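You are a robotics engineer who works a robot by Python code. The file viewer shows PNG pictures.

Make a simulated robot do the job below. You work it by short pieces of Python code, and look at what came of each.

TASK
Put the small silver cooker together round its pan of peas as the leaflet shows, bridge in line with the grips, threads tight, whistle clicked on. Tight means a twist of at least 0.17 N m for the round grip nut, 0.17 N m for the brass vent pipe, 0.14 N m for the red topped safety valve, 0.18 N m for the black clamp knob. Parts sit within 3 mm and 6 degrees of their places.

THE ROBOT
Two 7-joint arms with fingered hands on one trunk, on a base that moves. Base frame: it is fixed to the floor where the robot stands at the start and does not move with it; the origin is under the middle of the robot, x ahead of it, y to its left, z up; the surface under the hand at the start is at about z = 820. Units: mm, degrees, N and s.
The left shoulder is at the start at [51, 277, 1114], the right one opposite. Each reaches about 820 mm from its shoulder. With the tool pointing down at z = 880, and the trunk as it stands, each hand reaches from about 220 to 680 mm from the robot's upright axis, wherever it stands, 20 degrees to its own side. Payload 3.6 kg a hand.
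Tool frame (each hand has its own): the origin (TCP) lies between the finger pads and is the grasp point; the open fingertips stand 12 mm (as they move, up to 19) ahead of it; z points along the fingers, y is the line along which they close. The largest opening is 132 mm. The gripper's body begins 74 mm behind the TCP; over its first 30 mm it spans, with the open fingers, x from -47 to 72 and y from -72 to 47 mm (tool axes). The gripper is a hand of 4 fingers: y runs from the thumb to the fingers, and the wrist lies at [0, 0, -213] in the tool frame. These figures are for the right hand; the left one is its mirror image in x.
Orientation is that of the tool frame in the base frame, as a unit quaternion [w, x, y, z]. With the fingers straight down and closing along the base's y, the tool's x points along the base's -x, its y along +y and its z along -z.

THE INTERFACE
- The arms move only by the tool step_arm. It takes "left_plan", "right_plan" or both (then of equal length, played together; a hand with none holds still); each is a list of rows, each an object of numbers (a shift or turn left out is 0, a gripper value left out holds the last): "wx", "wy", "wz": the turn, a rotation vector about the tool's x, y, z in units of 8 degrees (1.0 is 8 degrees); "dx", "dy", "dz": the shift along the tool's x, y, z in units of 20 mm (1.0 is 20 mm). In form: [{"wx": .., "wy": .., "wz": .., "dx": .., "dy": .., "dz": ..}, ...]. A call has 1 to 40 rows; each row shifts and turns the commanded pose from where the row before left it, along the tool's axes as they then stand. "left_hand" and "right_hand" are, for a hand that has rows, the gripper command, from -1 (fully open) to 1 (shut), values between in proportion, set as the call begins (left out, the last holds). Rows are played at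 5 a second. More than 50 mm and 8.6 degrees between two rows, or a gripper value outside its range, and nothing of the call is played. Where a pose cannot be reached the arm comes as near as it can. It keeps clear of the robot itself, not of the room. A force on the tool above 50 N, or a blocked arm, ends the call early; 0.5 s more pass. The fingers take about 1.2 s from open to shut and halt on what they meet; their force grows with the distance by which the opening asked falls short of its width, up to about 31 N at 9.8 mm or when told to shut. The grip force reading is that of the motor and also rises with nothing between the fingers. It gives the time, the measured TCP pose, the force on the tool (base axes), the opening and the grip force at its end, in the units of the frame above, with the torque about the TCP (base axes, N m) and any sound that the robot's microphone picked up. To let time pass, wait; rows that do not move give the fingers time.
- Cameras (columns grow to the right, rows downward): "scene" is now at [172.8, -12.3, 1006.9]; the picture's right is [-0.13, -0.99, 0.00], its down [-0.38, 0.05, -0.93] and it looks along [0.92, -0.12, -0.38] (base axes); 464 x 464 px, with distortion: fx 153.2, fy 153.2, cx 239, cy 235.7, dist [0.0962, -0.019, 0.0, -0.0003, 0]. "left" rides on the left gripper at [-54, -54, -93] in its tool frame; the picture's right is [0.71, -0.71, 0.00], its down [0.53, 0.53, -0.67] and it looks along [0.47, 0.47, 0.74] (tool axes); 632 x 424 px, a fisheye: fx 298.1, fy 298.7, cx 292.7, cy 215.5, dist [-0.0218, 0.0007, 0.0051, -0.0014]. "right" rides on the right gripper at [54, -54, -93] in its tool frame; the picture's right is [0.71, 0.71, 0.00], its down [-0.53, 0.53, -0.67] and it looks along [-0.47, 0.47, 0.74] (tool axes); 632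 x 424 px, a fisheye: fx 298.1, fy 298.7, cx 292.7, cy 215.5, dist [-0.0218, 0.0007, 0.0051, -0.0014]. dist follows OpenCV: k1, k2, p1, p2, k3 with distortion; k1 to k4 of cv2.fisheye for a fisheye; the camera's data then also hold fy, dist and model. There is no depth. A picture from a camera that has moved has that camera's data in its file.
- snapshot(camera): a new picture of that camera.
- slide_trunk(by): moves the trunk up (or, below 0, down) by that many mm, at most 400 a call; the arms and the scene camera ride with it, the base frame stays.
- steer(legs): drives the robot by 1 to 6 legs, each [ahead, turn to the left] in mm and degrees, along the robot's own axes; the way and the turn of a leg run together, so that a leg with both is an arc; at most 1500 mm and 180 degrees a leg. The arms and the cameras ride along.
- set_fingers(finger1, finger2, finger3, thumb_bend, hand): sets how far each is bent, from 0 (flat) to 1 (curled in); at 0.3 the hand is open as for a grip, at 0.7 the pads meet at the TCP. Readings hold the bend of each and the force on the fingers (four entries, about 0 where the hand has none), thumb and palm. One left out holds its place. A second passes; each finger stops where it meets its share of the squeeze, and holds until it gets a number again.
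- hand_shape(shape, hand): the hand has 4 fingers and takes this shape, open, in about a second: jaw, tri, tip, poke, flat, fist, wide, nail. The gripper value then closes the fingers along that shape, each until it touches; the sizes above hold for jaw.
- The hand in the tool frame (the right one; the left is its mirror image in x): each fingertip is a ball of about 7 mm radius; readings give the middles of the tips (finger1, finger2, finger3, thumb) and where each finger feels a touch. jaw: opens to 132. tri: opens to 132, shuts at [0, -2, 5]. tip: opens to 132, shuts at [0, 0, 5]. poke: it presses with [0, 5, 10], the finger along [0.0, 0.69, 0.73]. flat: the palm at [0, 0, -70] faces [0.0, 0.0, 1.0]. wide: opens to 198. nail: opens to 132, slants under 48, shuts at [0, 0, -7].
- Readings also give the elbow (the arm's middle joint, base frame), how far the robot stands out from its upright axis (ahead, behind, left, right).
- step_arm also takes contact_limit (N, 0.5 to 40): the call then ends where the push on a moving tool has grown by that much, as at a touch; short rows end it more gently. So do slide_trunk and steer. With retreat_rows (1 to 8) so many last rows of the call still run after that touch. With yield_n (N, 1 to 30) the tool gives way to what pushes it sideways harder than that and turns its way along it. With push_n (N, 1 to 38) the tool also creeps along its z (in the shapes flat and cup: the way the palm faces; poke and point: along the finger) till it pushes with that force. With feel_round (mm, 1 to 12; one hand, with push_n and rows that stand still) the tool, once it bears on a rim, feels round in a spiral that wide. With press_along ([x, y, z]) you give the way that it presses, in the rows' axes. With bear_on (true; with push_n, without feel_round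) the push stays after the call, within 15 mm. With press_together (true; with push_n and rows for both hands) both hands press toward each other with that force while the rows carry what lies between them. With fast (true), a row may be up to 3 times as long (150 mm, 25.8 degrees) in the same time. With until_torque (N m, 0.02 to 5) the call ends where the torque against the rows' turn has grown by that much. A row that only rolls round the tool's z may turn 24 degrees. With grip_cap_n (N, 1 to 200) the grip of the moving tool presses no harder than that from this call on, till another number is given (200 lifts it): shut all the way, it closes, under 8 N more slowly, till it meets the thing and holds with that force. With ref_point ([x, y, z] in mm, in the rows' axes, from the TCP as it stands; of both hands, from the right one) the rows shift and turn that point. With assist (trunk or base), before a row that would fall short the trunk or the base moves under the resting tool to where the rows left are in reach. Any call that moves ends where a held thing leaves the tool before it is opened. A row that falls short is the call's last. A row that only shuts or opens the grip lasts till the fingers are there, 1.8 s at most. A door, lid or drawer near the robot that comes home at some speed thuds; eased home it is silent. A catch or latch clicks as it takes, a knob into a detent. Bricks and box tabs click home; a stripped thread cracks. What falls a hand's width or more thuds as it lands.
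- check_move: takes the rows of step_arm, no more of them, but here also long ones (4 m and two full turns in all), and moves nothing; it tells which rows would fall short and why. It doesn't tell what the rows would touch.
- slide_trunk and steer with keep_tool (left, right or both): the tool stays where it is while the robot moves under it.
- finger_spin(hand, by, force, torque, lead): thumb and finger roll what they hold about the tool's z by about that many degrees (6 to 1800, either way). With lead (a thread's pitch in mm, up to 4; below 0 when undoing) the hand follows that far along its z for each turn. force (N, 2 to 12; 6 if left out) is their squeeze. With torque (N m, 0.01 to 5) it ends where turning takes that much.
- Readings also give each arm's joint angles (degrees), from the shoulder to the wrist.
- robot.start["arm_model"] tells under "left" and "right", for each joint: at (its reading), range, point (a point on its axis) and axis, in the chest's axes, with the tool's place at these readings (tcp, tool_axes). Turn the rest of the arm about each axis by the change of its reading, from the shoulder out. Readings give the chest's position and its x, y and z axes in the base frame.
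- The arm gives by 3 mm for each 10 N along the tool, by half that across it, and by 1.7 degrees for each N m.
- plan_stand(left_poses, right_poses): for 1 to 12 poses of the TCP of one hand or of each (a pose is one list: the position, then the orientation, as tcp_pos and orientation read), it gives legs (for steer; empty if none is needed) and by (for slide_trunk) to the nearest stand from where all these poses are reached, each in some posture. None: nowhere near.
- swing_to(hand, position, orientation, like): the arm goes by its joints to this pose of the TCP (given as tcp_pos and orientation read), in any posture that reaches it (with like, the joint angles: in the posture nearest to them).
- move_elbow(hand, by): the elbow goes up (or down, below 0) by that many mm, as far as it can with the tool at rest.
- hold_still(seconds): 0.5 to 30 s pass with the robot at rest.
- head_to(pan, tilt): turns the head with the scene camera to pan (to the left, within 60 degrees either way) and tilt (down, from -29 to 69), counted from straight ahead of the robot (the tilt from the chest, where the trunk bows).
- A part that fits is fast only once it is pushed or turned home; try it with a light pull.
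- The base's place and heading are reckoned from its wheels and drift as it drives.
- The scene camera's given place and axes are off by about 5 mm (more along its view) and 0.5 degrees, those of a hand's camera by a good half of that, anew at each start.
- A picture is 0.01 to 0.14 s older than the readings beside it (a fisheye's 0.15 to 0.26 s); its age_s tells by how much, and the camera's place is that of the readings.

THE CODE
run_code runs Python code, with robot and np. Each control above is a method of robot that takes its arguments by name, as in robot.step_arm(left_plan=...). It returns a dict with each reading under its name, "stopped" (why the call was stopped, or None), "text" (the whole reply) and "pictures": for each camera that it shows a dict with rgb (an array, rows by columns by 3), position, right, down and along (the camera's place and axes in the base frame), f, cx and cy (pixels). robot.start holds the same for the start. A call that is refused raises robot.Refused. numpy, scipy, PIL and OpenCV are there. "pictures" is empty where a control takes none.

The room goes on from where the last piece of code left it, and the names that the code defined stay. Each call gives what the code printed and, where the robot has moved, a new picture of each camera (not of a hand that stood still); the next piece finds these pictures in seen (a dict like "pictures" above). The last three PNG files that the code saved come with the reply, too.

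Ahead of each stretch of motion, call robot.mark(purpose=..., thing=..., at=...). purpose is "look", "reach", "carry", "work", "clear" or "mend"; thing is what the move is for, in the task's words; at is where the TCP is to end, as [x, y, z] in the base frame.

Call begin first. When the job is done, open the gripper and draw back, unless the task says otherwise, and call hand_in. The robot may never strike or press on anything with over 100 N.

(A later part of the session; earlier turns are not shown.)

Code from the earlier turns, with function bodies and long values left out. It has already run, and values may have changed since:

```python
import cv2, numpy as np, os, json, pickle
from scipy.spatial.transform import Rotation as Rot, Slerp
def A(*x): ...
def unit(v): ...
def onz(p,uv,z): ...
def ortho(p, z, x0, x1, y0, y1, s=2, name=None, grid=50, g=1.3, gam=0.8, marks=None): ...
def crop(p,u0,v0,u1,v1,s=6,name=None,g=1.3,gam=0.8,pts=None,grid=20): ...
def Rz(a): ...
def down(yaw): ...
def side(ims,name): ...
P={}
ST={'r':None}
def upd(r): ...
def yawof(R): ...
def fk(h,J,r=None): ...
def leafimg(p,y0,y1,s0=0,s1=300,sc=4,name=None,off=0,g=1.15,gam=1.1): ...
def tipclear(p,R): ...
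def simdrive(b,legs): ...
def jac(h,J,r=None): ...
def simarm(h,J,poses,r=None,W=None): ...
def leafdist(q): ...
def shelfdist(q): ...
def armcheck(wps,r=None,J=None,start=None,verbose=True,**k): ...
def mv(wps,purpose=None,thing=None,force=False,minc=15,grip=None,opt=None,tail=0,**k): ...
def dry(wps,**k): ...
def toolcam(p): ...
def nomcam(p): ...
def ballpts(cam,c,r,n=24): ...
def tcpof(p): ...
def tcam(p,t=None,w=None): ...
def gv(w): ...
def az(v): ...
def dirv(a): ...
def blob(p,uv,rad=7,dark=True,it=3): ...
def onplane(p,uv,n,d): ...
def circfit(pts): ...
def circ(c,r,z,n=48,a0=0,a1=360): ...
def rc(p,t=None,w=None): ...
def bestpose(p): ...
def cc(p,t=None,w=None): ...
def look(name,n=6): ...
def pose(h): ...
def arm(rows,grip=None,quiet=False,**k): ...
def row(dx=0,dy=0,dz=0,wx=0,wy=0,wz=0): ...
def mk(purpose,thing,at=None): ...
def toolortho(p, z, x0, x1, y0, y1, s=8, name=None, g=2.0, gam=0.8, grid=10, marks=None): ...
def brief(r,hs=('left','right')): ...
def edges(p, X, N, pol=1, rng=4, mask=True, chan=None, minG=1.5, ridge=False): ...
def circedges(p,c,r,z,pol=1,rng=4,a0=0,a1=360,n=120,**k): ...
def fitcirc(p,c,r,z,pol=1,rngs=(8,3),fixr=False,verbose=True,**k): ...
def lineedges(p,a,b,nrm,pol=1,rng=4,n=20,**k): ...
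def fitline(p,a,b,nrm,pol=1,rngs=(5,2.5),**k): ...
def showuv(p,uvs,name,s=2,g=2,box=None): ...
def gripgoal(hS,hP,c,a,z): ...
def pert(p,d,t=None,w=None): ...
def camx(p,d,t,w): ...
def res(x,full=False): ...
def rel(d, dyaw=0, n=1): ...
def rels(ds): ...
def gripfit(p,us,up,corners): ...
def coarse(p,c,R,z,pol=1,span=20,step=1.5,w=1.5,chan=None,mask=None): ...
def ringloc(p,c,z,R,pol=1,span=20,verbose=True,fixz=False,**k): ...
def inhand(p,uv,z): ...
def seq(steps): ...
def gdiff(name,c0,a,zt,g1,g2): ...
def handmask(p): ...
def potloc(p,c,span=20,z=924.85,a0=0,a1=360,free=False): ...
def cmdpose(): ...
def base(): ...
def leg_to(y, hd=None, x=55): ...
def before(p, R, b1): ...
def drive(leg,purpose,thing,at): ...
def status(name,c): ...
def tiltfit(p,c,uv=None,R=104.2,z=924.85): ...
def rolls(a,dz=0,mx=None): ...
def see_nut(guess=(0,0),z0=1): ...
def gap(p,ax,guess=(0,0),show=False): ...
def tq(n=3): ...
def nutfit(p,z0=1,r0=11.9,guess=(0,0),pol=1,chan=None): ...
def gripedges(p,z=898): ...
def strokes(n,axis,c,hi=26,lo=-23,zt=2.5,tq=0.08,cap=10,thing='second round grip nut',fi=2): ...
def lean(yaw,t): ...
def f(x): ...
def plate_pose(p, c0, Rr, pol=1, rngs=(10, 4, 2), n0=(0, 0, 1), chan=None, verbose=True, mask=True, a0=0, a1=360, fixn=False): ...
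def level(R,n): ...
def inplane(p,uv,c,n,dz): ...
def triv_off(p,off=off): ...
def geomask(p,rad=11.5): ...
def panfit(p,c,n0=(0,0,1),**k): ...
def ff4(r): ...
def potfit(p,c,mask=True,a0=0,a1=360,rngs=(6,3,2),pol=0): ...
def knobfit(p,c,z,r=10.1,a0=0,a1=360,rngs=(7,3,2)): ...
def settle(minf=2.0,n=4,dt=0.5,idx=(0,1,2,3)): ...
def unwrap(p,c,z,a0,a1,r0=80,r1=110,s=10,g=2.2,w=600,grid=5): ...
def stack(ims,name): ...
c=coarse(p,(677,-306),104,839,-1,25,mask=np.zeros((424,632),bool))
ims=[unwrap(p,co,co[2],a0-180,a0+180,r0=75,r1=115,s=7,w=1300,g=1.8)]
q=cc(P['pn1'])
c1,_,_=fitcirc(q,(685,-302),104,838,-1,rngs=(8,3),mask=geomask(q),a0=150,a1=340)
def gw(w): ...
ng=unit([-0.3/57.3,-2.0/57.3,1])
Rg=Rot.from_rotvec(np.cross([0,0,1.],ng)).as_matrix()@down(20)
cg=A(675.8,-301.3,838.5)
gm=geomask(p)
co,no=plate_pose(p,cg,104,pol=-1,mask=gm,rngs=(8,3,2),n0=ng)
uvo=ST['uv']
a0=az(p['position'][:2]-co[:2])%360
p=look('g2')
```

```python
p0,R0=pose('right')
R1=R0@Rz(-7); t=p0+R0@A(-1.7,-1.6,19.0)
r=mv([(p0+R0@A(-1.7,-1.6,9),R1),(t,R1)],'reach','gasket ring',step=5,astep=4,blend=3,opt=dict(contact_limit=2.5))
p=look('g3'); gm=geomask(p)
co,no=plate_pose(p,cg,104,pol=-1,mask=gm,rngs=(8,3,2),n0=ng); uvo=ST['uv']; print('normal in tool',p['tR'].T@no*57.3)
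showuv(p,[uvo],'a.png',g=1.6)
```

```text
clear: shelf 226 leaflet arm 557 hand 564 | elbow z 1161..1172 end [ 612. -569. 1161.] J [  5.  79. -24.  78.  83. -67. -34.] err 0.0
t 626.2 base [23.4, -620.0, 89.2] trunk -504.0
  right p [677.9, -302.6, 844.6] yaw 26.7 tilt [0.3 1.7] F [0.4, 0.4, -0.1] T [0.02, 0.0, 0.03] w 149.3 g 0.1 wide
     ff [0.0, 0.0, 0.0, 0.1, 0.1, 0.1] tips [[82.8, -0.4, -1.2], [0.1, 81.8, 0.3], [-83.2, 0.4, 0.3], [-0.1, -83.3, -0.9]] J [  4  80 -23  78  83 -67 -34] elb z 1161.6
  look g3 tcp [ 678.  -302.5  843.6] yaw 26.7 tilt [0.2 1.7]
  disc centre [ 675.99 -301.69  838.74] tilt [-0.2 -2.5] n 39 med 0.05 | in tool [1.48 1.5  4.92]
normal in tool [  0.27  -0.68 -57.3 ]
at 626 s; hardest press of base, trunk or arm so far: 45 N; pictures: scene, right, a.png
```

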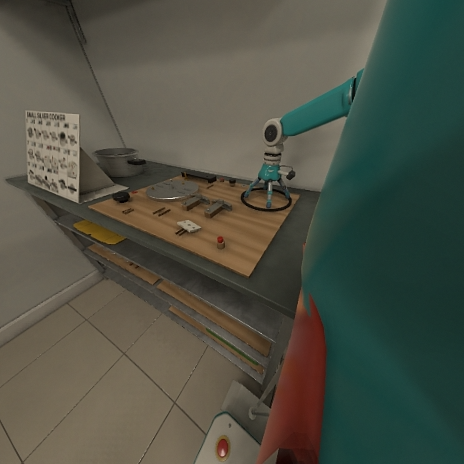

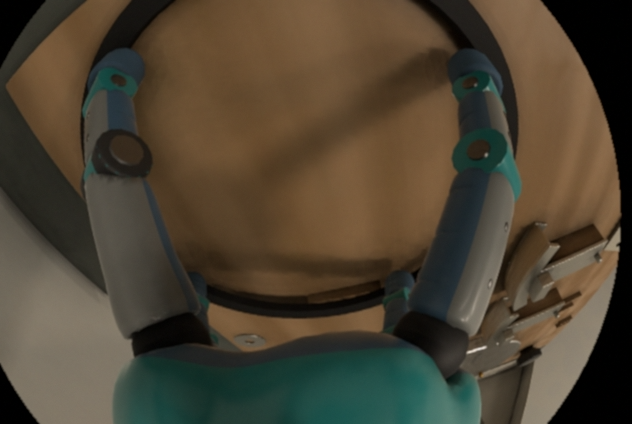

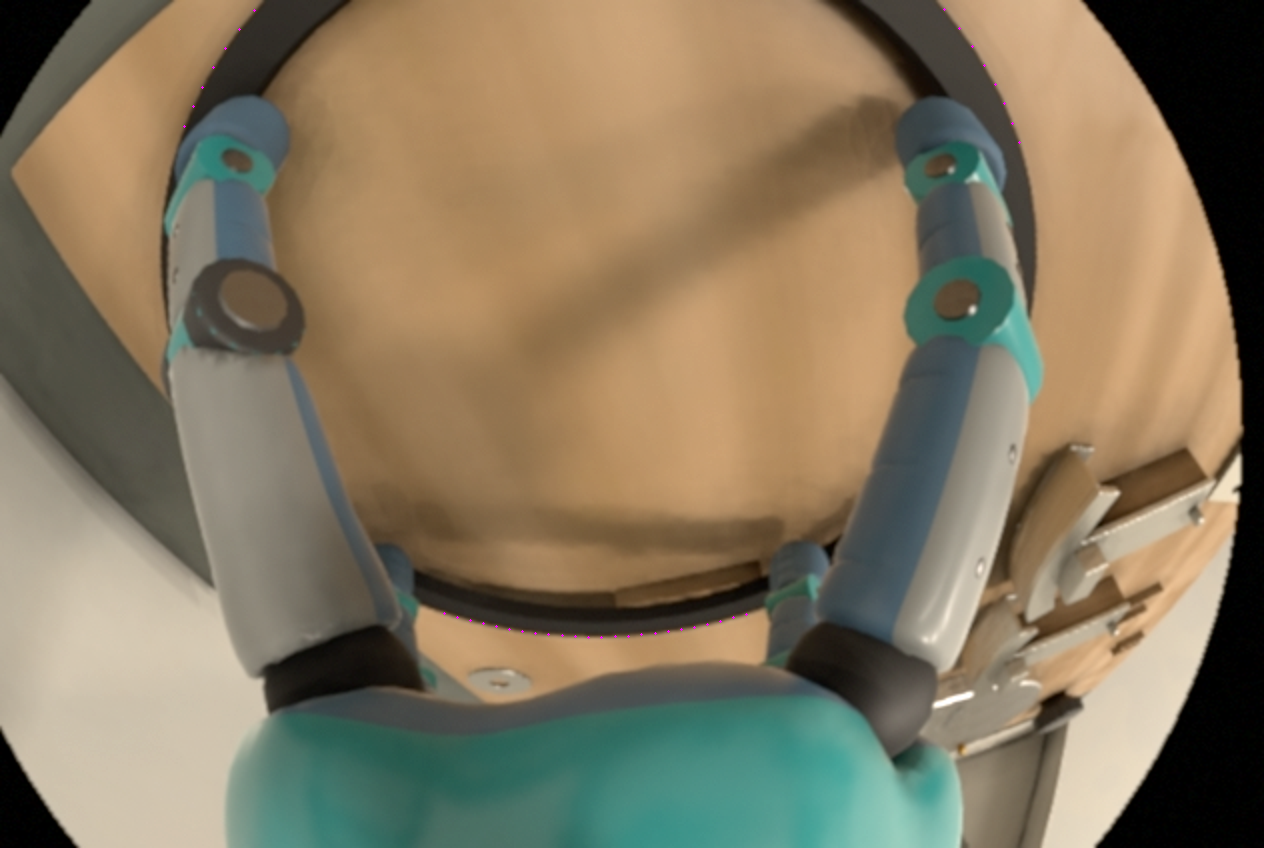

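```python
p0,R0=pose('right')
mk('reach','gasket ring',p0+R0@A(.5,1.6,4))
r=arm([row(0.5,1.5,1.2)]+[row(dz=1)]*5,contact_limit=1.8)
p=look('g4',n=4); gm=geomask(p)
co,no=plate_pose(p,cg,104,pol=-1,mask=gm,rngs=(8,3,2),n0=ng); print('normal in tool',p['tR'].T@no*57.3)
```

```text
t 627.6 base [23.4, -620.0, 89.2] trunk -504.0
  right p [675.6, -302.1, 837.9] yaw 26.7 tilt [0.3 1.7] F [1.1, 0.0, 0.2] T [-0.05, 0.0, -0.01] w 149.3 g 0.1 wide
     ff [0.1, 0.0, 0.0, 0.0, 0.5, 0.0] tips [[82.8, -0.4, -1.2], [0.1, 81.8, 0.3], [-83.2, 0.4, 0.3], [-0.1, -83.3, -0.9]] J [  5  79 -24  78  83 -67 -34] elb z 1159.5
  >> right_touch: [-, -, -, [-0.2, -82.7, 5.5]]
  look g4 tcp [ 676.6 -301.5  837.8] yaw 26.8 tilt [0.3 1.8]
  disc centre [ 675.55 -302.52  839.05] tilt [-0.1 -2.3] n 49 med 0.03 | in tool [ 1.35 -0.41 -1.25]
normal in tool [  0.09  -0.55 -57.3 ]
at 628 s; hardest press of base, trunk or arm so far: 45 N; pictures: scene, right
```

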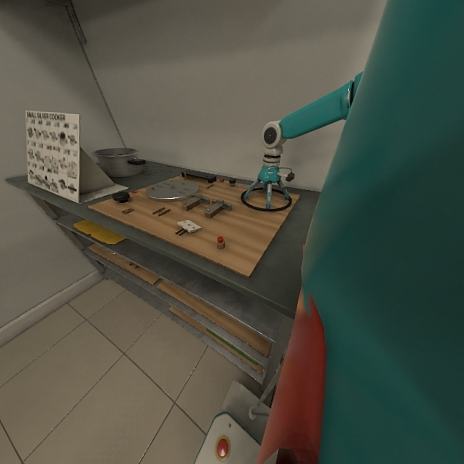

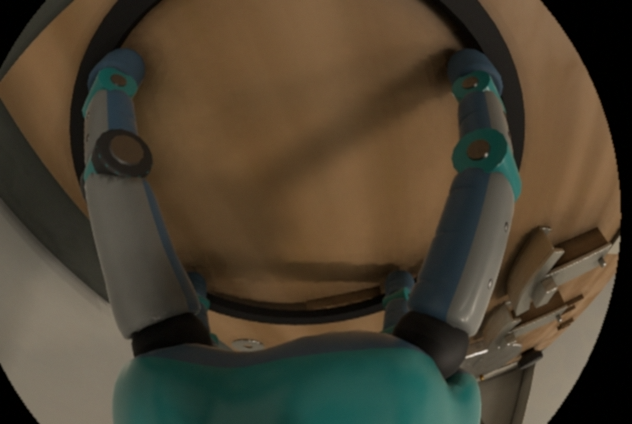

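```python
mk('work','gasket ring')
r=arm([row()],grip=gw(163))
for i in range(4):
    if ff4(r).mean()>2.5: break
    r=upd(robot.hold_still(seconds=0.5)); print(r['time_s'],ff4(r),r['right_fingertips'])
brief(r,'right'); print(r['right_bend'])
p=look('g5',n=3); gm=geomask(p)
co,no=plate_pose(p,cg,104,pol=-1,mask=gm,rngs=(8,3,2),n0=ng); print('normal in tool',p['tR'].T@no*57.3)
```

```text
t 628.7 base [23.4, -620.0, 89.2] trunk -504.0
  right p [675.6, -302.3, 837.8] yaw 26.7 tilt [0.3 1.7] F [0.3, 0.1, -0.3] T [-0.02, 0.0, 0.03] w 160.4 g 0.0 wide
     ff [1.5, 0.8, 1.4, 0.1, 1.5, 0.0] tips [[87.9, 0.0, -4.2], [-0.2, 87.1, -3.6], [-87.0, 0.1, -3.7], [0.4, -87.0, -3.0]] J [  5  79 -24  78  83 -67 -34] elb z 1159.5
  >> left_mean force: [0.1, 0.09, -0.02]
  >> right_mean force: [0.03, 0.12, -0.14]
  >> right_touch: [[92.6, 4.2, 0.2], [-4.0, 92.8, 0.7], [-92.6, -4.4, 0.2], [3.6, -93.5, 0.2]]
629.2 [1.6 3.  1.4 2.8] [[87.9, 0.0, -4.2], [-0.2, 87.1, -3.6], [-87.0, 0.1, -3.7], [0.4, -87.0, -3.0]]
629.7 [3.  2.4 2.4 3. ] [[87.9, 0.0, -4.2], [-0.2, 87.1, -3.6], [-87.0, 0.1, -3.7], [0.4, -87.0, -3.0]]
t 629.7 base [23.4, -620.0, 89.2] trunk -504.0
  right p [675.5, -302.1, 837.8] yaw 26.8 tilt [0.2 1.6] F [-0.5, -0.5, -0.8] T [-0.01, -0.01, -0.04] w 162.1 g 0.0 wide
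     ff [3.0, 2.4, 2.4, 0.1, 3.0, 0.0] tips [[87.9, 0.0, -4.2], [-0.2, 87.1, -3.6], [-87.0, 0.1, -3.7], [0.4, -87.0, -3.0]] J [  5  79 -24  78  83 -67 -34] elb z 1159.5
  >> left_mean force: [0.3, -0.47, -0.21]
  >> right_mean force: [-0.28, -0.18, -0.41]
  >> right_touch: [[93.2, 3.9, 0.4], [-3.7, 93.2, 0.1], [-93.1, -4.0, 0.2], [4.9, -92.7, 0.2]]
[0.16, 0.16, 0.16, 0.09]
  look g5 tcp [ 676.3 -301.5  837.8] yaw 26.8 tilt [0.2 1.7]
  disc centre [ 676.01 -302.68  840.12] tilt [-0.  -2.3] n 36 med 0.04 | in tool [ 0.75 -0.9  -2.41]
normal in tool [  0.07  -0.65 -57.3 ]
at 630 s; hardest press of base, trunk or arm so far: 45 N; pictures: scene, right
```

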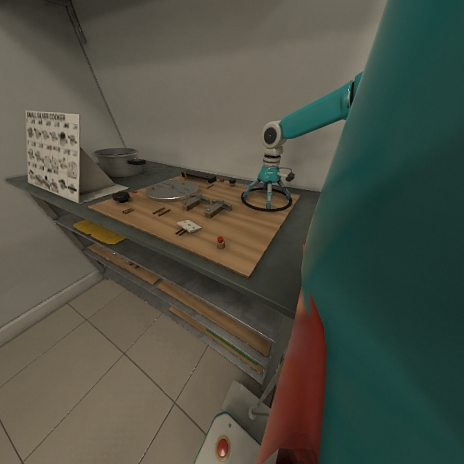

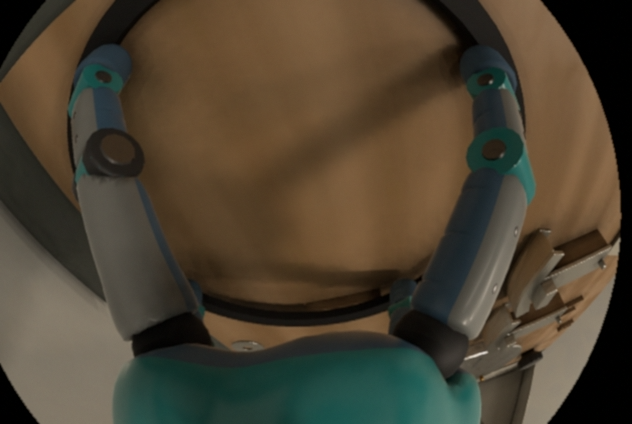

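```python
r=upd(robot.hold_still(seconds=0.5)); print(ff4(r),r['right_bend'])
r=upd(robot.set_fingers(thumb_bend=r['right_bend'][3],hand='right')); brief(r,'right')
r=upd(robot.hold_still(seconds=1.0)); brief(r,'right')
p=look('g6',n=3); gm=geomask(p)
co,no=plate_pose(p,cg,104,pol=-1,mask=gm,rngs=(8,3,2),n0=ng); print('normal in tool',p['tR'].T@no*57.3)
if ff4(r).min()>1.2:
    p0,R0=pose('right')
    r=mv([(p0+A(0,0,11),level(R0,unit(no-A(.002,.006,0))))],'carry','gasket ring',step=3,astep=1)
    for i in range(3):
        r=upd(robot.hold_still(seconds=2)); print(r['time_s'],ff4(r),r['right_mean force'],r['right_fingertips'],r.get('right_touch'))
    p=look('g7',n=3); gm=geomask(p)
    co,no=plate_pose(p,p['tp']+A(0,0,2),104,pol=-1,mask=gm,rngs=(8,3,2)); print('normal in tool',p['tR'].T@no*57.3)
showuv(p,[ST['uv']],'a.png',g=1.6)
```

```text
[3.  3.3 3.8 4.4] [0.16, 0.16, 0.16, 0.1]
t 631.2 base [23.4, -620.0, 89.3] trunk -504.0
  right p [675.6, -302.0, 838.1] yaw 26.8 tilt [0.1 1.9] F [-0.3, 0.5, 0.3] T [0.07, 0.02, -0.02] w 108.2 g 8.8 fingers
     ff [2.9, 3.9, 4.1, 0.1, 6.6, 0.0] tips [[87.9, 0.0, -4.2], [-0.1, 86.8, -2.7], [-86.8, -0.6, -2.9], [0.2, -87.4, -5.2]] J [  4  79 -23  78  83 -67 -34] elb z 1159.5
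  >> left_mean force: [0.33, 0.21, 0.13]
  >> right_mean force: [-0.14, -0.06, 0.39]
  >> right_touch: [[93.4, 4.5, 0.0], [-3.9, 92.2, 0.3], [-92.8, -3.8, -0.2], [3.6, -92.7, -1.7]]
t 632.2 base [23.4, -620.0, 89.3] trunk -504.0
  right p [675.5, -302.0, 838.1] yaw 26.7 tilt [0.2 1.9] F [-0.2, 0.2, 0.3] T [0.08, -0.01, -0.01] w 108.2 g 8.9 fingers
     ff [2.8, 4.0, 4.1, 0.0, 6.6, 0.0] tips [[87.9, 0.0, -4.2], [-0.1, 86.8, -2.7], [-86.8, -0.6, -2.9], [0.2, -87.4, -5.2]] J [  4  79 -23  78  83 -67 -34] elb z 1159.5
  >> left_mean force: [-0.05, -0.17, 0.14]
  >> right_mean force: [0.19, 0.29, 0.46]
  >> right_touch: [[92.9, 4.5, -0.1], [-4.5, 92.8, -0.4], [-92.9, -4.3, -1.0], [4.1, -92.5, -1.8]]
  look g6 tcp [ 676.1 -301.5  837.3] yaw 26.8 tilt [0.2 2. ]
  disc centre [ 676.02 -302.53  839.83] tilt [-0. -2.] n 36 med 0.05 | in tool [ 0.47 -0.76 -2.53]
normal in tool [ -0.13  -0.15 -57.3 ]
clear: shelf 230 leaflet arm 551 hand 569 | elbow z 1158..1162 end [ 612. -563. 1162.] J [  7.  79. -24.  77.  83. -71. -34.] err 0.0
t 633.7 base [23.4, -620.0, 89.3] trunk -504.0
  right p [677.2, -301.3, 849.9] yaw 27.1 tilt [ 0.2 -0.7] F [0.4, -0.2, 0.0] T [-0.05, -0.01, 0.03] w 108.2 g 8.5 fingers
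     ff [2.6, 4.1, 3.6, 0.0, 7.0, 0.0] tips [[87.9, 0.0, -4.2], [-0.1, 86.8, -2.7], [-86.8, -0.6, -2.9], [0.5, -87.1, -5.0]] J [  7  80 -24  77  83 -71 -35] elb z 1162.9
  >> right_touch: [[93.2, 4.0, 0.3], [-4.6, 93.4, 0.7], [-92.8, -4.3, -0.4], [4.5, -93.9, -2.4]]
635.7 [2.6 4.  3.6 7. ] [-0.11, -0.16, -0.29] [[87.9, 0.0, -4.2], [-0.1, 86.8, -2.7], [-86.8, -0.6, -2.9], [0.5, -87.1, -5.0]] [[92.5, 3.9, 0.4], [-4.2, 92.7, 0.6], [-92.9, -4.1, 0.2], [4.1, -94.1, -1.6]]
637.7 [2.6 4.  3.6 7. ] [-0.07, 0.08, -0.33] [[87.9, 0.0, -4.2], [-0.1, 86.8, -2.7], [-86.8, -0.6, -2.9], [0.5, -87.1, -5.0]] [[92.8, 3.9, -0.3], [-4.7, 93.7, 1.2], [-93.4, -3.4, -0.1], [4.6, -93.6, -1.4]]
639.7 [2.7 4.  3.5 6.9] [-0.05, -0.05, -0.14] [[87.9, 0.0, -4.2], [-0.1, 86.8, -2.7], [-86.8, -0.6, -2.9], [0.5, -87.1, -5.0]] [[93.3, 4.2, 0.0], [-4.3, 92.8, 0.7], [-92.7, -4.2, 0.6], [4.1, -93.6, -2.0]]
  look g7 tcp [ 676.8 -301.7  848.9] yaw 27.1 tilt [ 0.2 -0.5]
  disc centre [ 676.68 -302.89  851.28] tilt [-0.1  0.3] n 36 med 0.04 | in tool [ 0.65 -1.03 -2.33]
normal in tool [ -0.01  -0.22 -57.3 ]
at 640 s; hardest press of base, trunk or arm so far: 45 N; pictures: scene, right, a.png
```

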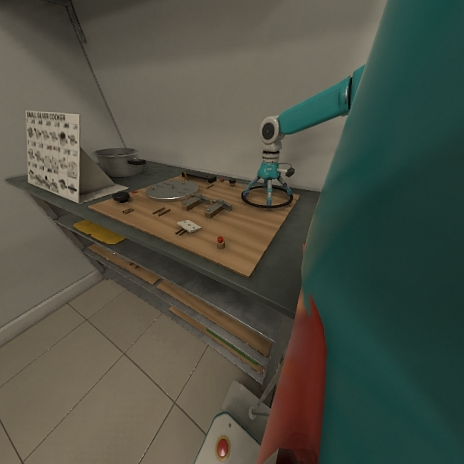

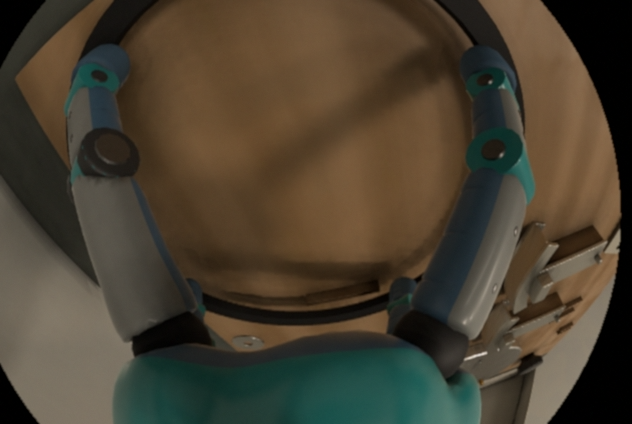

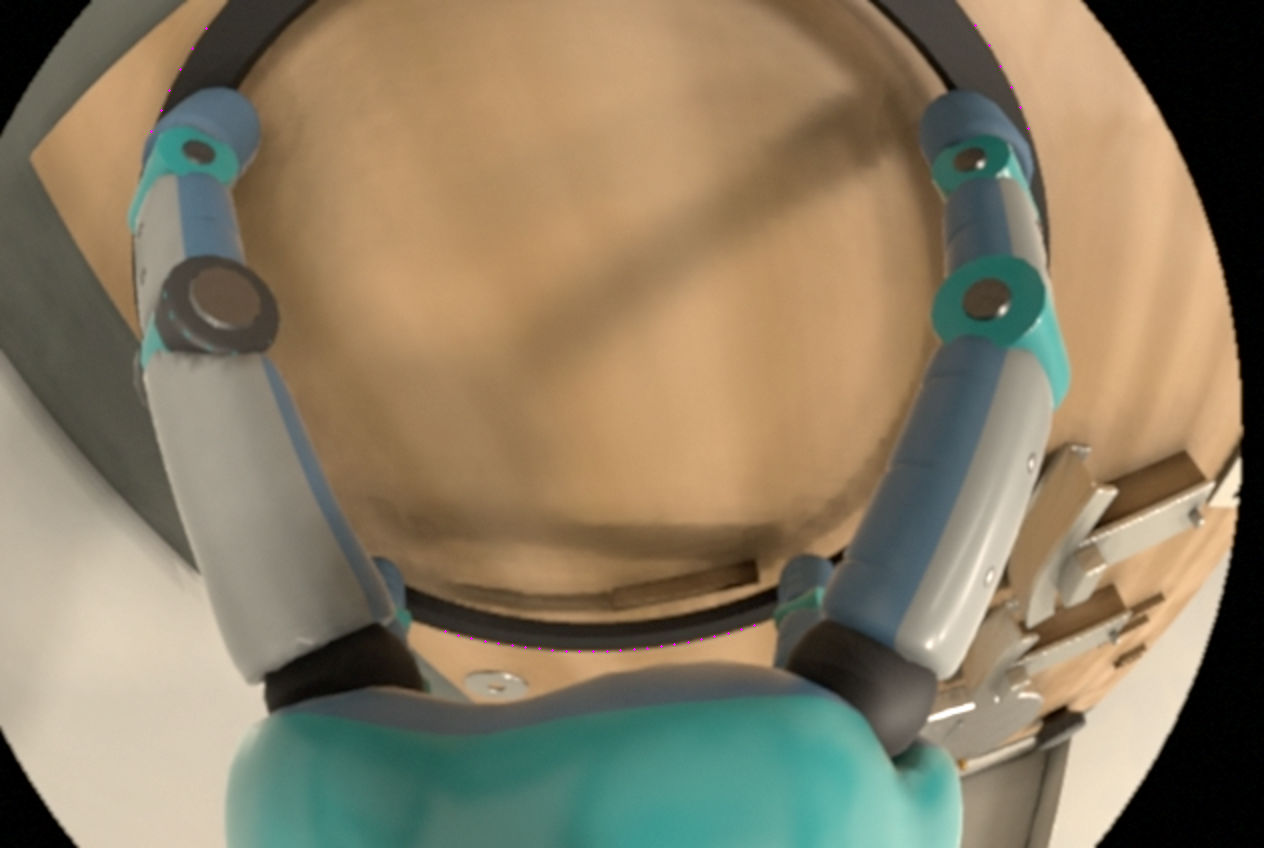

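```python
p0,R0=pose('right')
leg,b1=leg_to(190,x=32); print(leg,b1)
pb,Rb=before(A(652,520,975),R0,b1); Rb=R0; print(pb,yawof(Rb))
r=mv([(p0+A(0,0,60),None),(pb,Rb)],'carry','gasket ring',step=25,blend=40)
if not r['stopped'] and ff4(r).min()>1.2:
    r=drive(leg,'carry','gasket ring',[652,520,975])
    p=look('g8',n=6)
crop(p,0,0,632,424,2,'a.png',g=1.8,grid=0)
```

```text
[810.0, 0.1833945927462537] [ 32.   189.95  89.48]
[ 644.45 -291.94  975.  ] 27.09192011836127
clear: shelf 185 leaflet arm 534 hand 526 | elbow z 1169..1242 end [ 618. -573. 1242.] J [  6.  93. -16.  91.  93. -79. -26.] err 0.0
t 641.4 base [23.4, -620.0, 89.3] trunk -504.0
  right p [643.8, -293.5, 975.5] yaw 27.1 tilt [ 0.2 -0.5] F [0.2, -0.5, 0.0] T [-0.02, 0.01, -0.02] w 108.5 g 8.8 fingers
     ff [2.5, 4.6, 3.4, 0.0, 7.0, 0.0] tips [[87.9, 0.0, -4.2], [-0.7, 85.7, -2.7], [-86.8, -0.6, -2.9], [0.5, -87.1, -5.0]] J [  4  94 -15  92  94 -79 -26] elb z 1243.9
  >> right_touch: [[93.5, 4.5, 0.3], [-3.8, 92.9, 1.4], [-93.2, -3.4, -0.3], [4.4, -94.5, -2.1]]
t 646.1 base [29.8, 191.7, 91.2] trunk -504.0
  right p [639.7, 544.2, 974.9] yaw 29.2 tilt [ 0.1 -0.6] F [0.2, 1.1, -0.9] T [-0.03, -0.03, 0.0] w 108.5 g 8.3 fingers
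     ff [2.4, 4.6, 3.2, 0.0, 6.9, 0.0] tips [[87.9, 0.0, -4.2], [-0.7, 85.7, -2.7], [-86.8, -0.6, -2.9], [0.5, -87.1, -5.0]] J [  5  94 -15  92  94 -79 -26] elb z 1247.6
  >> right_touch: [[93.5, 3.9, 0.5], [-3.9, 93.2, 1.1], [-94.1, -4.3, -0.2], [4.4, -94.2, -2.2]]
  look g8 tcp [638.6 543.7 975.2] yaw 29.2 tilt [ 0.2 -0.5]
at 646 s; hardest press of base, trunk or arm so far: 45 N; pictures: scene, right, left, a.png
```

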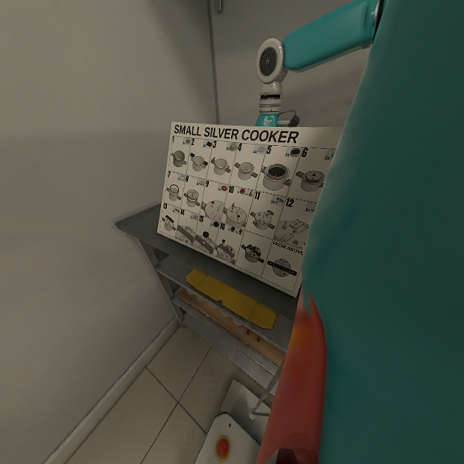

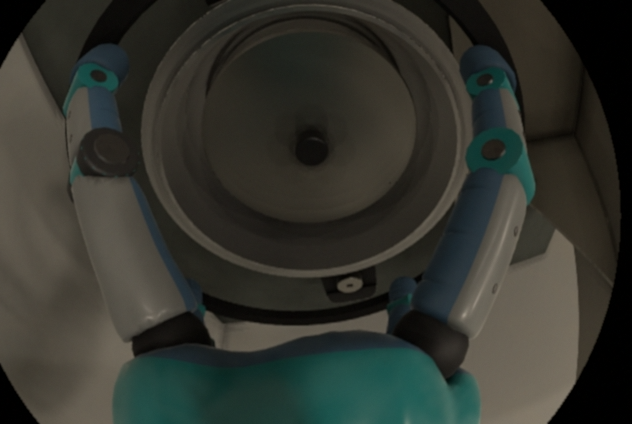

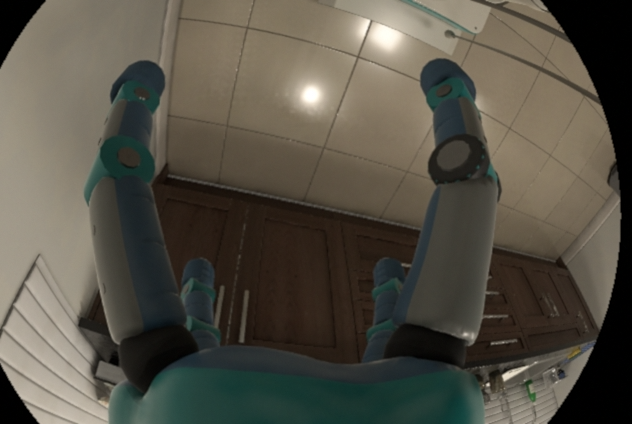

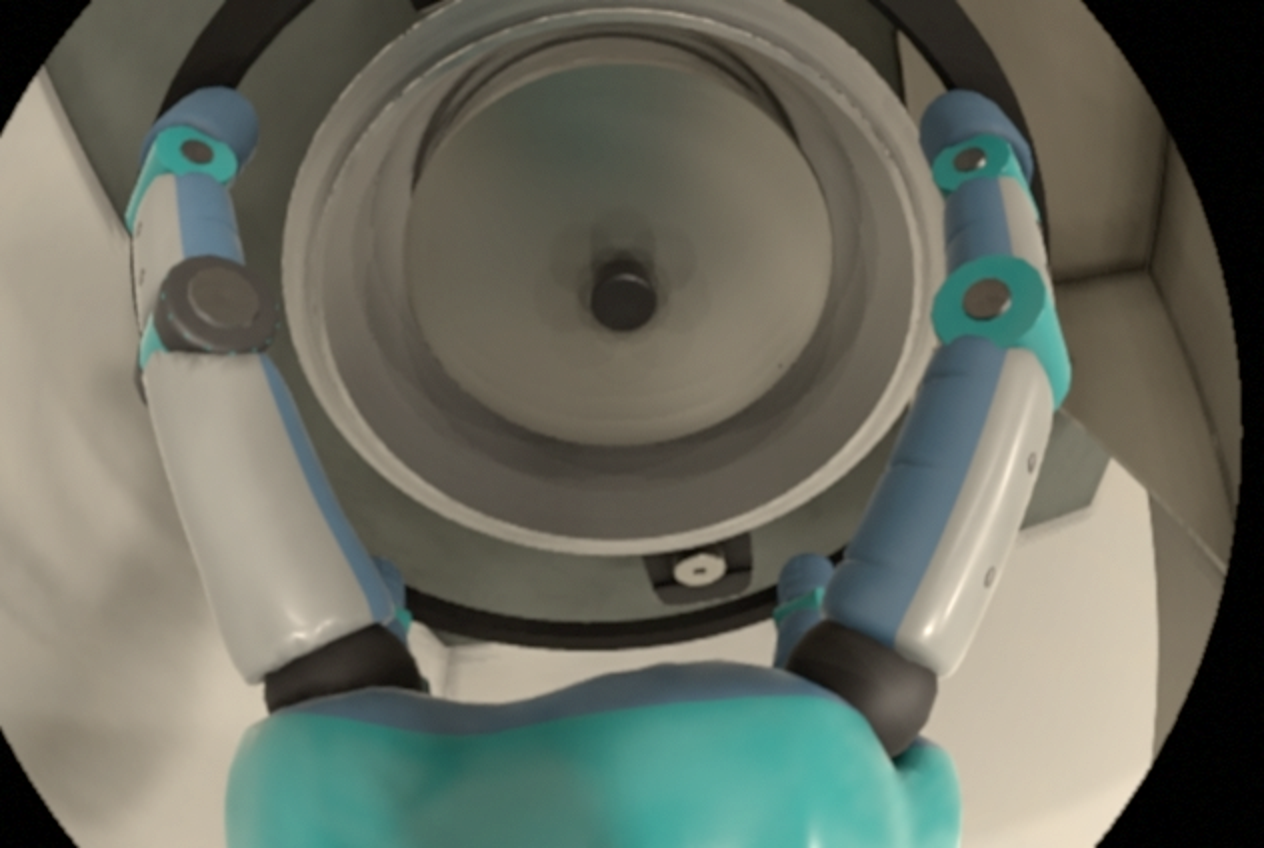

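```python
p=cc(P['g8']); gm=geomask(p)
c0=coarse(p,(630,548),104.2,924.85,1,15,mask=gm); pc=potfit(p,c0,mask=gm,pol=1); PC=pc[:2]
cp,npot=plate_pose(p,pc,104.2,pol=1,mask=gm,rngs=(3,2))
offg=A(0.65,-1.0,-2.3)
p0,R0=pose('right'); 
R1=level(R0,unit(R0@A(0,-.2/57.3,-1)-A(0.002,0.004,0)))
t=A(PC[0],PC[1],pc[2]+4+6+5.5)-R1@offg; print(t)
r=mv([(A(t[0],t[1],955),R1),(t,R1)],'carry','gasket ring',step=10,blend=8,opt=dict(contact_limit=2.5))
p=look('g9',n=8); gm=geomask(p)
cn,nn=plate_pose(p,pc+A(0,0,3.8),89.2,pol=-1,mask=gm,rngs=(5,3,2)); uvn=ST['uv']
showuv(p,[uvn],'a.png',g=2.2)
```

```text
pot centre [634.24 561.  ] z 923.5 (at 924.85: [634.12 560.16] r 103.3) n 85 rms 0.15
  disc centre [634.37 561.06 923.61] tilt [0.1 0.1] n 68 med 0.09 | in tool [-4.83 17.75 51.43]
[634.32 562.18 936.7 ]
clear: shelf 192 leaflet arm 63 hand 82 | elbow z 1201..1235 end [ 621.  279. 1201.] J [ 12.  86. -21.  87.  86. -80. -26.] err 0.0
t 649.2 base [29.8, 191.3, 91.1] trunk -504.0
  right p [634.5, 560.9, 937.5] yaw 29.2 tilt [ 0.1 -0.6] F [0.4, -0.2, -0.8] T [0.0, 0.02, -0.01] w 108.6 g 8.7 fingers
     ff [2.4, 4.7, 3.2, 0.1, 6.8, 0.0] tips [[87.9, 0.0, -4.2], [-0.7, 85.7, -2.7], [-86.8, -0.6, -2.9], [0.5, -87.1, -5.0]] J [ 11  86 -20  87  87 -80 -26] elb z 1204.2
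  >> right_touch: [[92.9, 4.1, 0.0], [-3.5, 92.9, 0.2], [-93.9, -3.7, -0.2], [3.7, -94.3, -2.5]]
  look g9 tcp [634.1 561.  937.7] yaw 29.2 tilt [ 0.2 -0.5]
  disc centre [629.35 566.61 933.84] tilt [-1.1  3.9] n 34 med 0.08 | in tool [1.39 7.23 3.78]
at 649 s; hardest press of base, trunk or arm so far: 45 N; pictures: scene, right, a.png
```

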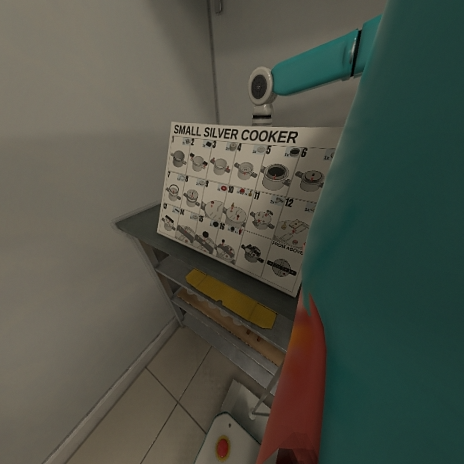

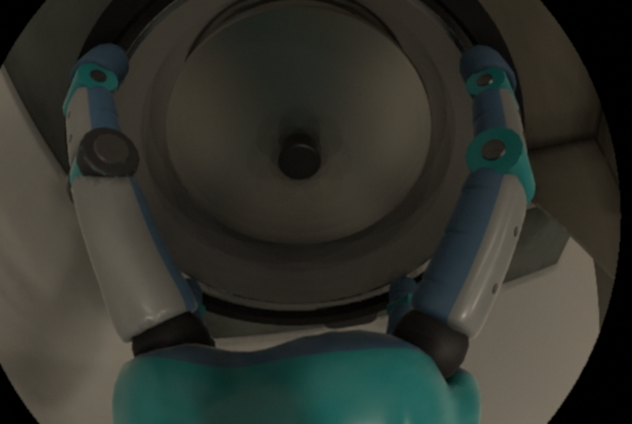

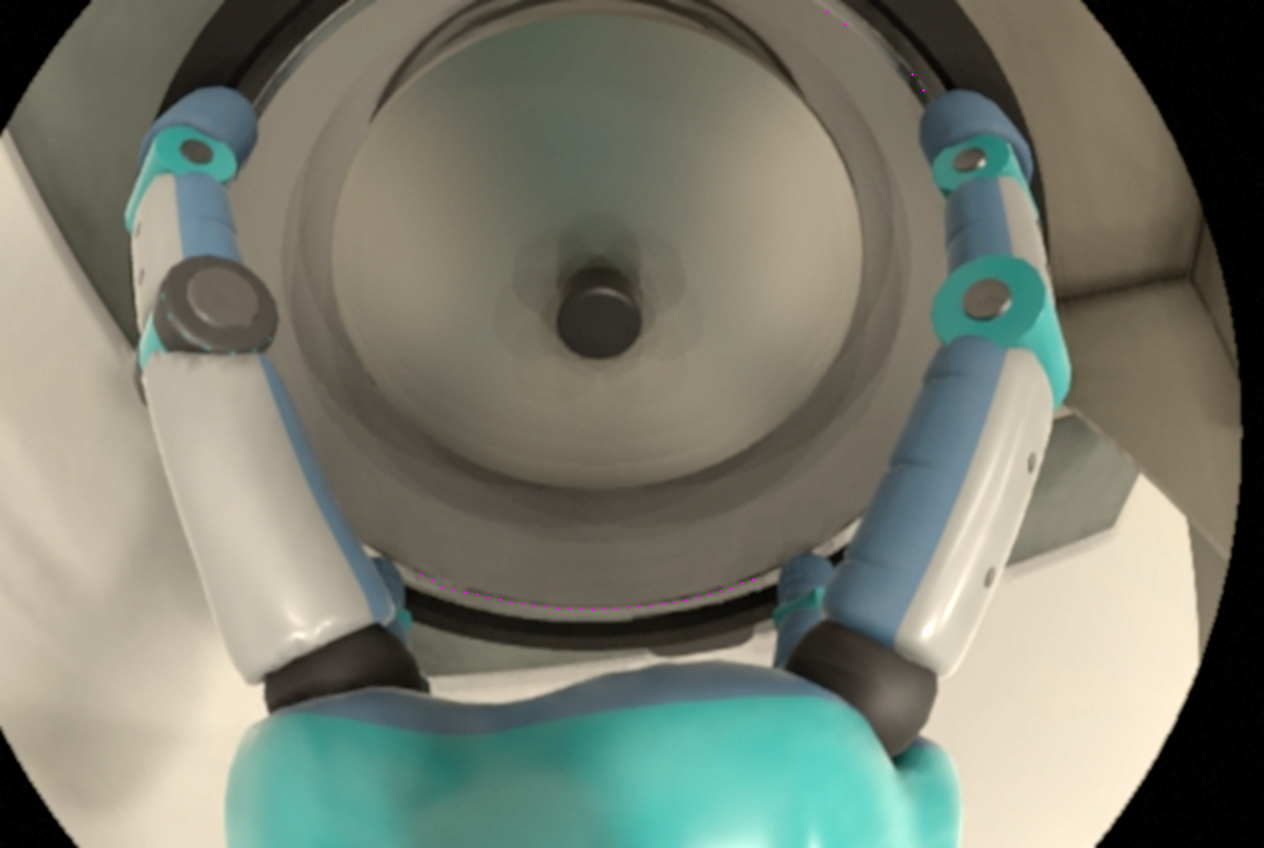

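```python
def lidref(q,c,z):
    c1,r1,uv=fitcirc(q,c,75.2,z,0,rngs=(4,2),mask=geomask(q),verbose=False,minG=.8); z2=q['position'][2]-(q['position'][2]-z)*75.2/r1
    f,e=circfit(onz(q,uv,z2)); ck,rk,uvk=fitcirc(q,f[:2],10.3,z2+15.5,-1,rngs=(5,2),mask=False,a0=340,a1=520,n=60,verbose=False,fixr=True)
    print('  lid',f[:2].round(2),'z %.1f'%z2,'rms %.2f'%e,'knob',ck.round(2)); return A(f[0],f[1],z2),ck,uv
q=cc(P['g8']); l8,k8,_=lidref(q,PC,pc[2]-35.5); print('lid-pot',l8-pc,k8-pc[:2])
p=cc(P['g9']); l9,k9,uv=lidref(p,PC,pc[2]-35.5)
potn=l9-(l8-pc); potk=k9-(k8-pc[:2]); ring=p['tp']+p['tR']@offg
print('pot',potn,potk,'ring',ring,'ring-pot',ring-potn)
showuv(p,[uv],'a.png',g=2.2)
crop(p,0,0,632,424,2,'b.png',g=2.5,grid=0,pts=np.r_[circ(potn,89.2,potn[2]+3.8,90),circ(potn,92.2,potn[2]+3.8,90)])
```

```text
lid [633.36 561.95] z 887.8 rms 0.26 knob [633.54 561.96]
lid-pot [ -0.89   0.94 -35.74] [-0.7   0.95]
  lid [632.71 561.76] z 889.8 rms 0.18 knob [632.93 561.66]
pot [633.59 560.82 925.58] [633.64 560.71] ring [634.   559.83 939.99] ring-pot [ 0.4  -0.98 14.41]
at 649 s; hardest press of base, trunk or arm so far: 45 N; pictures: a.png, b.png
```

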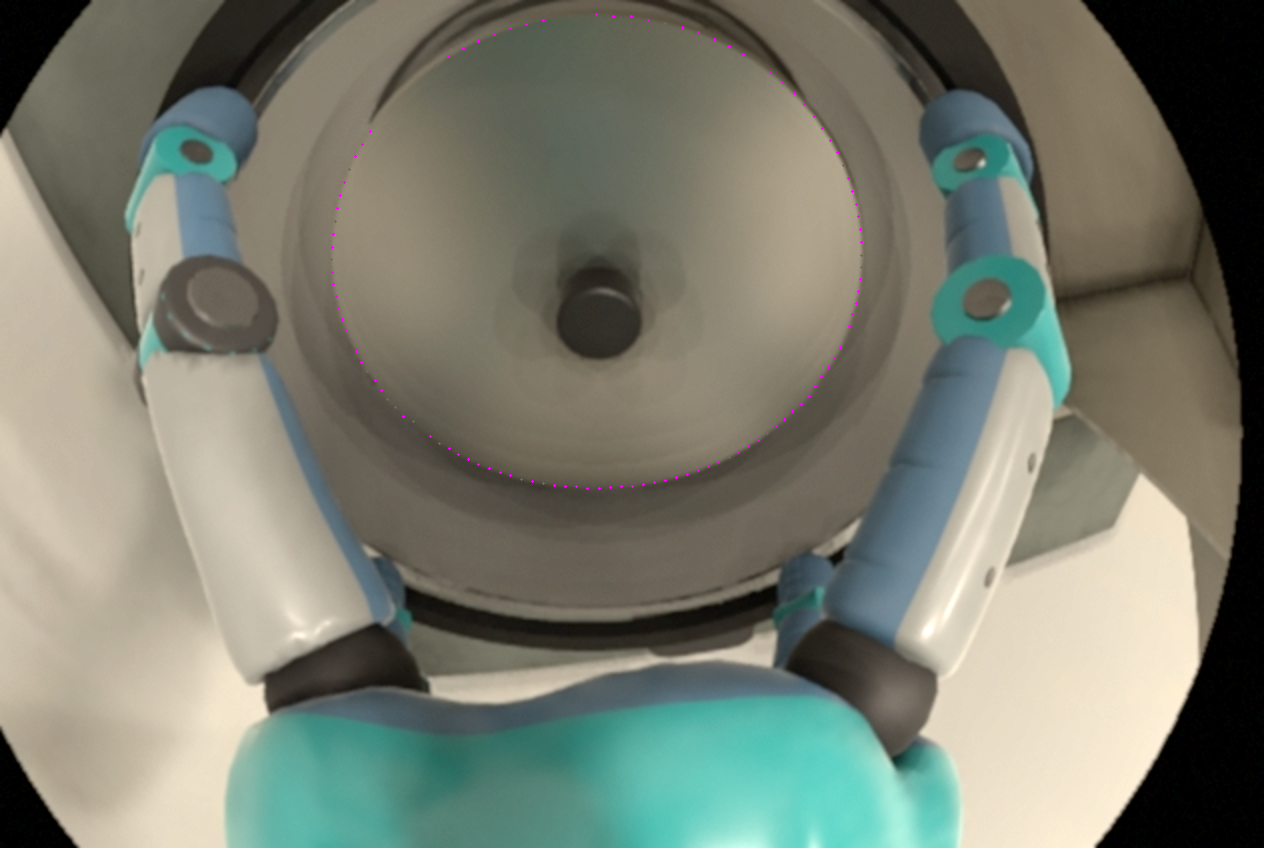

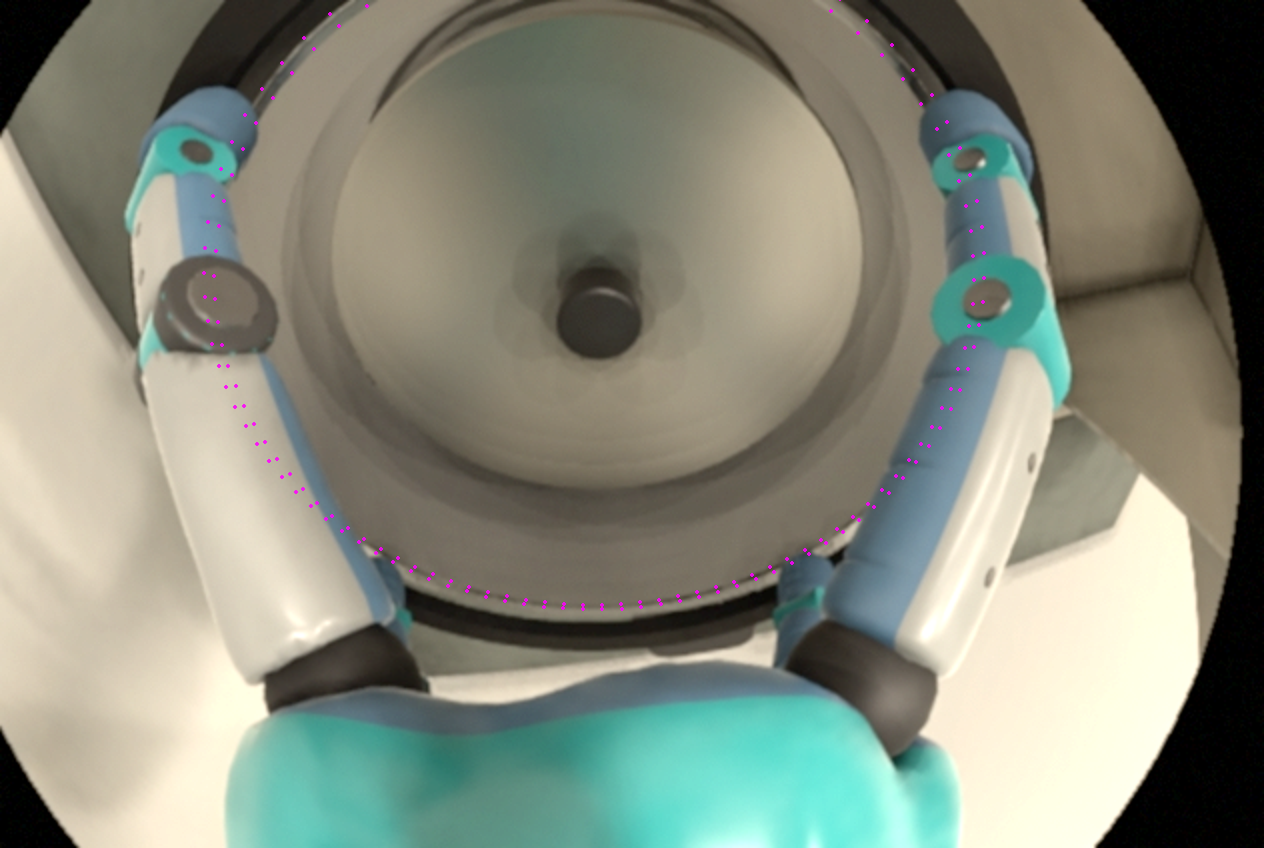

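```python
mk('carry','gasket ring',pose('right')[0]+A(0,0,-6))
r=arm(seq([(-0.3,0.6,-1.5)]+[(0,0,-1.0)]*8),contact_limit=2.0)
r=upd(robot.hold_still(seconds=0.5)); brief(r,'right')
p=look('g10',n=8); l9,k9,uv=lidref(p,PC,pc[2]-35.5)
potn=l9-(l8-pc); ring=p['tp']+p['tR']@offg; print('ring-pot',ring-potn)
crop(p,0,0,632,424,2,'a.png',g=2.5,grid=0)
```

```text
t 651.2 base [29.8, 191.3, 91.2] trunk -504.0
  right p [633.1, 564.7, 932.0] yaw 29.2 tilt [0. 0.] F [0.1, 0.6, 1.3] T [0.25, 0.14, 0.04] w 109.3 g 12.4 fingers
     ff [2.4, 9.3, 3.4, 0.0, 9.7, 0.1] tips [[86.3, 0.5, -3.8], [0.0, 84.3, -1.0], [-86.8, -0.6, -2.9], [0.2, -89.1, -3.8]] J [ 12  85 -21  87  86 -80 -26] elb z 1199.4
  >> right_touch: [[92.3, 4.1, 0.5], [-1.7, 89.6, 2.8], [-93.0, 3.9, 0.4], [4.4, -95.4, -1.2]]
  >> stopped in row 8 (right hand): the force on the tool changed by as much as was asked; the commanded pose now lies on the row's line, as far along as the tool got
t 651.7 base [29.8, 191.3, 91.2] trunk -504.0
  right p [633.2, 564.5, 931.8] yaw 29.2 tilt [0. 0.] F [-0.1, -0.9, 2.0] T [0.18, 0.11, 0.0] w 109.5 g 9.5 fingers
     ff [3.5, 6.1, 4.2, 0.0, 5.6, 0.0] tips [[86.3, 0.5, -3.8], [0.0, 84.3, -1.0], [-86.8, -0.6, -2.9], [-0.6, -89.3, -4.7]] J [ 12  85 -20  87  86 -80 -26] elb z 1199.4
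  >> left_mean force: [-0.05, 0.09, -0.06]
  >> right_mean force: [0.1, -0.73, 2.67]
  >> right_touch: [[93.6, 5.3, 0.4], [-1.6, 89.2, 2.5], [-93.7, 3.3, -0.2], [4.3, -95.6, -0.7]]
  look g10 tcp [633.  564.2 932.6] yaw 29.2 tilt [-0. -0.]
  lid [632.7  561.09] z 889.7 rms 0.18 knob [632.79 561.09]
ring-pot [-0.66  2.86  9.52]
at 652 s; hardest press of base, trunk or arm so far: 45 N; pictures: scene, right, a.png
```

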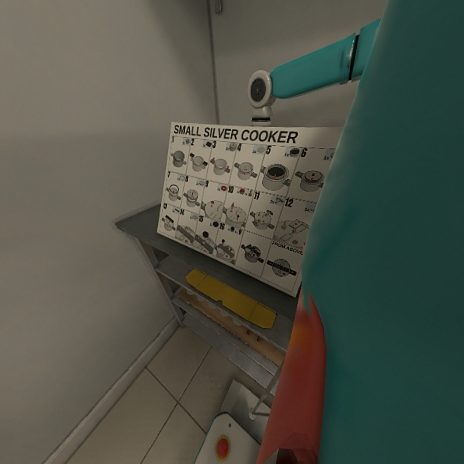

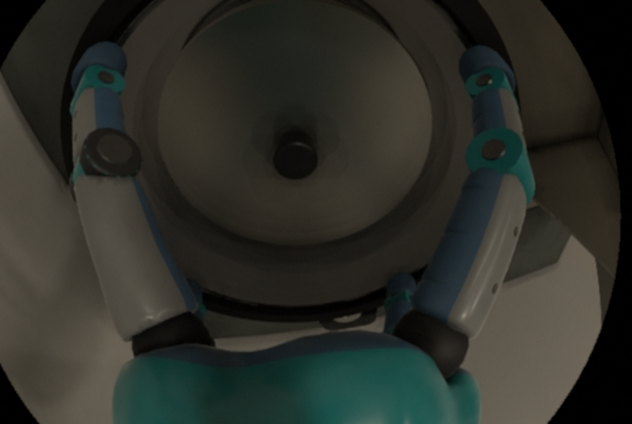

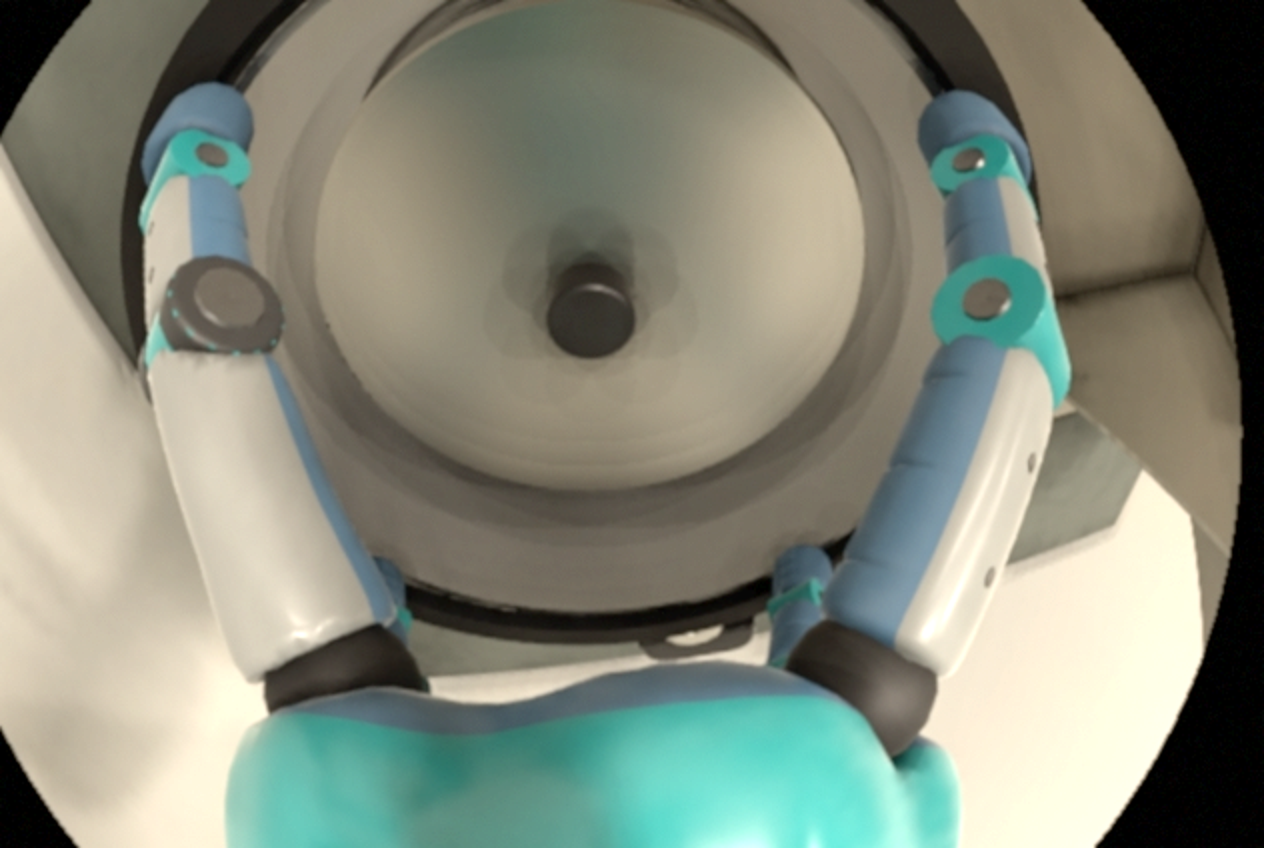

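```python
p=cc(P['g10']); gm=geomask(p,10.5)
co,no=plate_pose(p,p['tp']+A(0,0,2),104,pol=-1,mask=gm,rngs=(6,3,2)); uv=ST['uv']; print('ring-pot',co-potn)
q=cc(P['g9']); co9,no9=plate_pose(q,q['tp']+A(0,0,2),104,pol=-1,mask=geomask(q,10.5),rngs=(6,3,2))
showuv(p,[uv],'a.png',g=2.5)
side([crop(p,60,0,180,90,5,g=3.5,grid=0),crop(p,410,0,530,90,5,g=3.5,grid=0)],'b.png')
crop(p,170,260,430,340,5,'c.png',g=3.5,grid=0)
```

```text
disc centre [634.21 560.91 934.34] tilt [-0.7  0.7] n 38 med 0.05 | in tool [ 0.55 -3.45 -1.71]
ring-pot [0.62 0.76 8.94]
  disc centre [634.5  559.79 940.31] tilt [0.  0.5] n 38 med 0.05 | in tool [ 0.23 -1.29 -2.62]
at 652 s; hardest press of base, trunk or arm so far: 45 N; pictures: a.png, b.png, c.png
```

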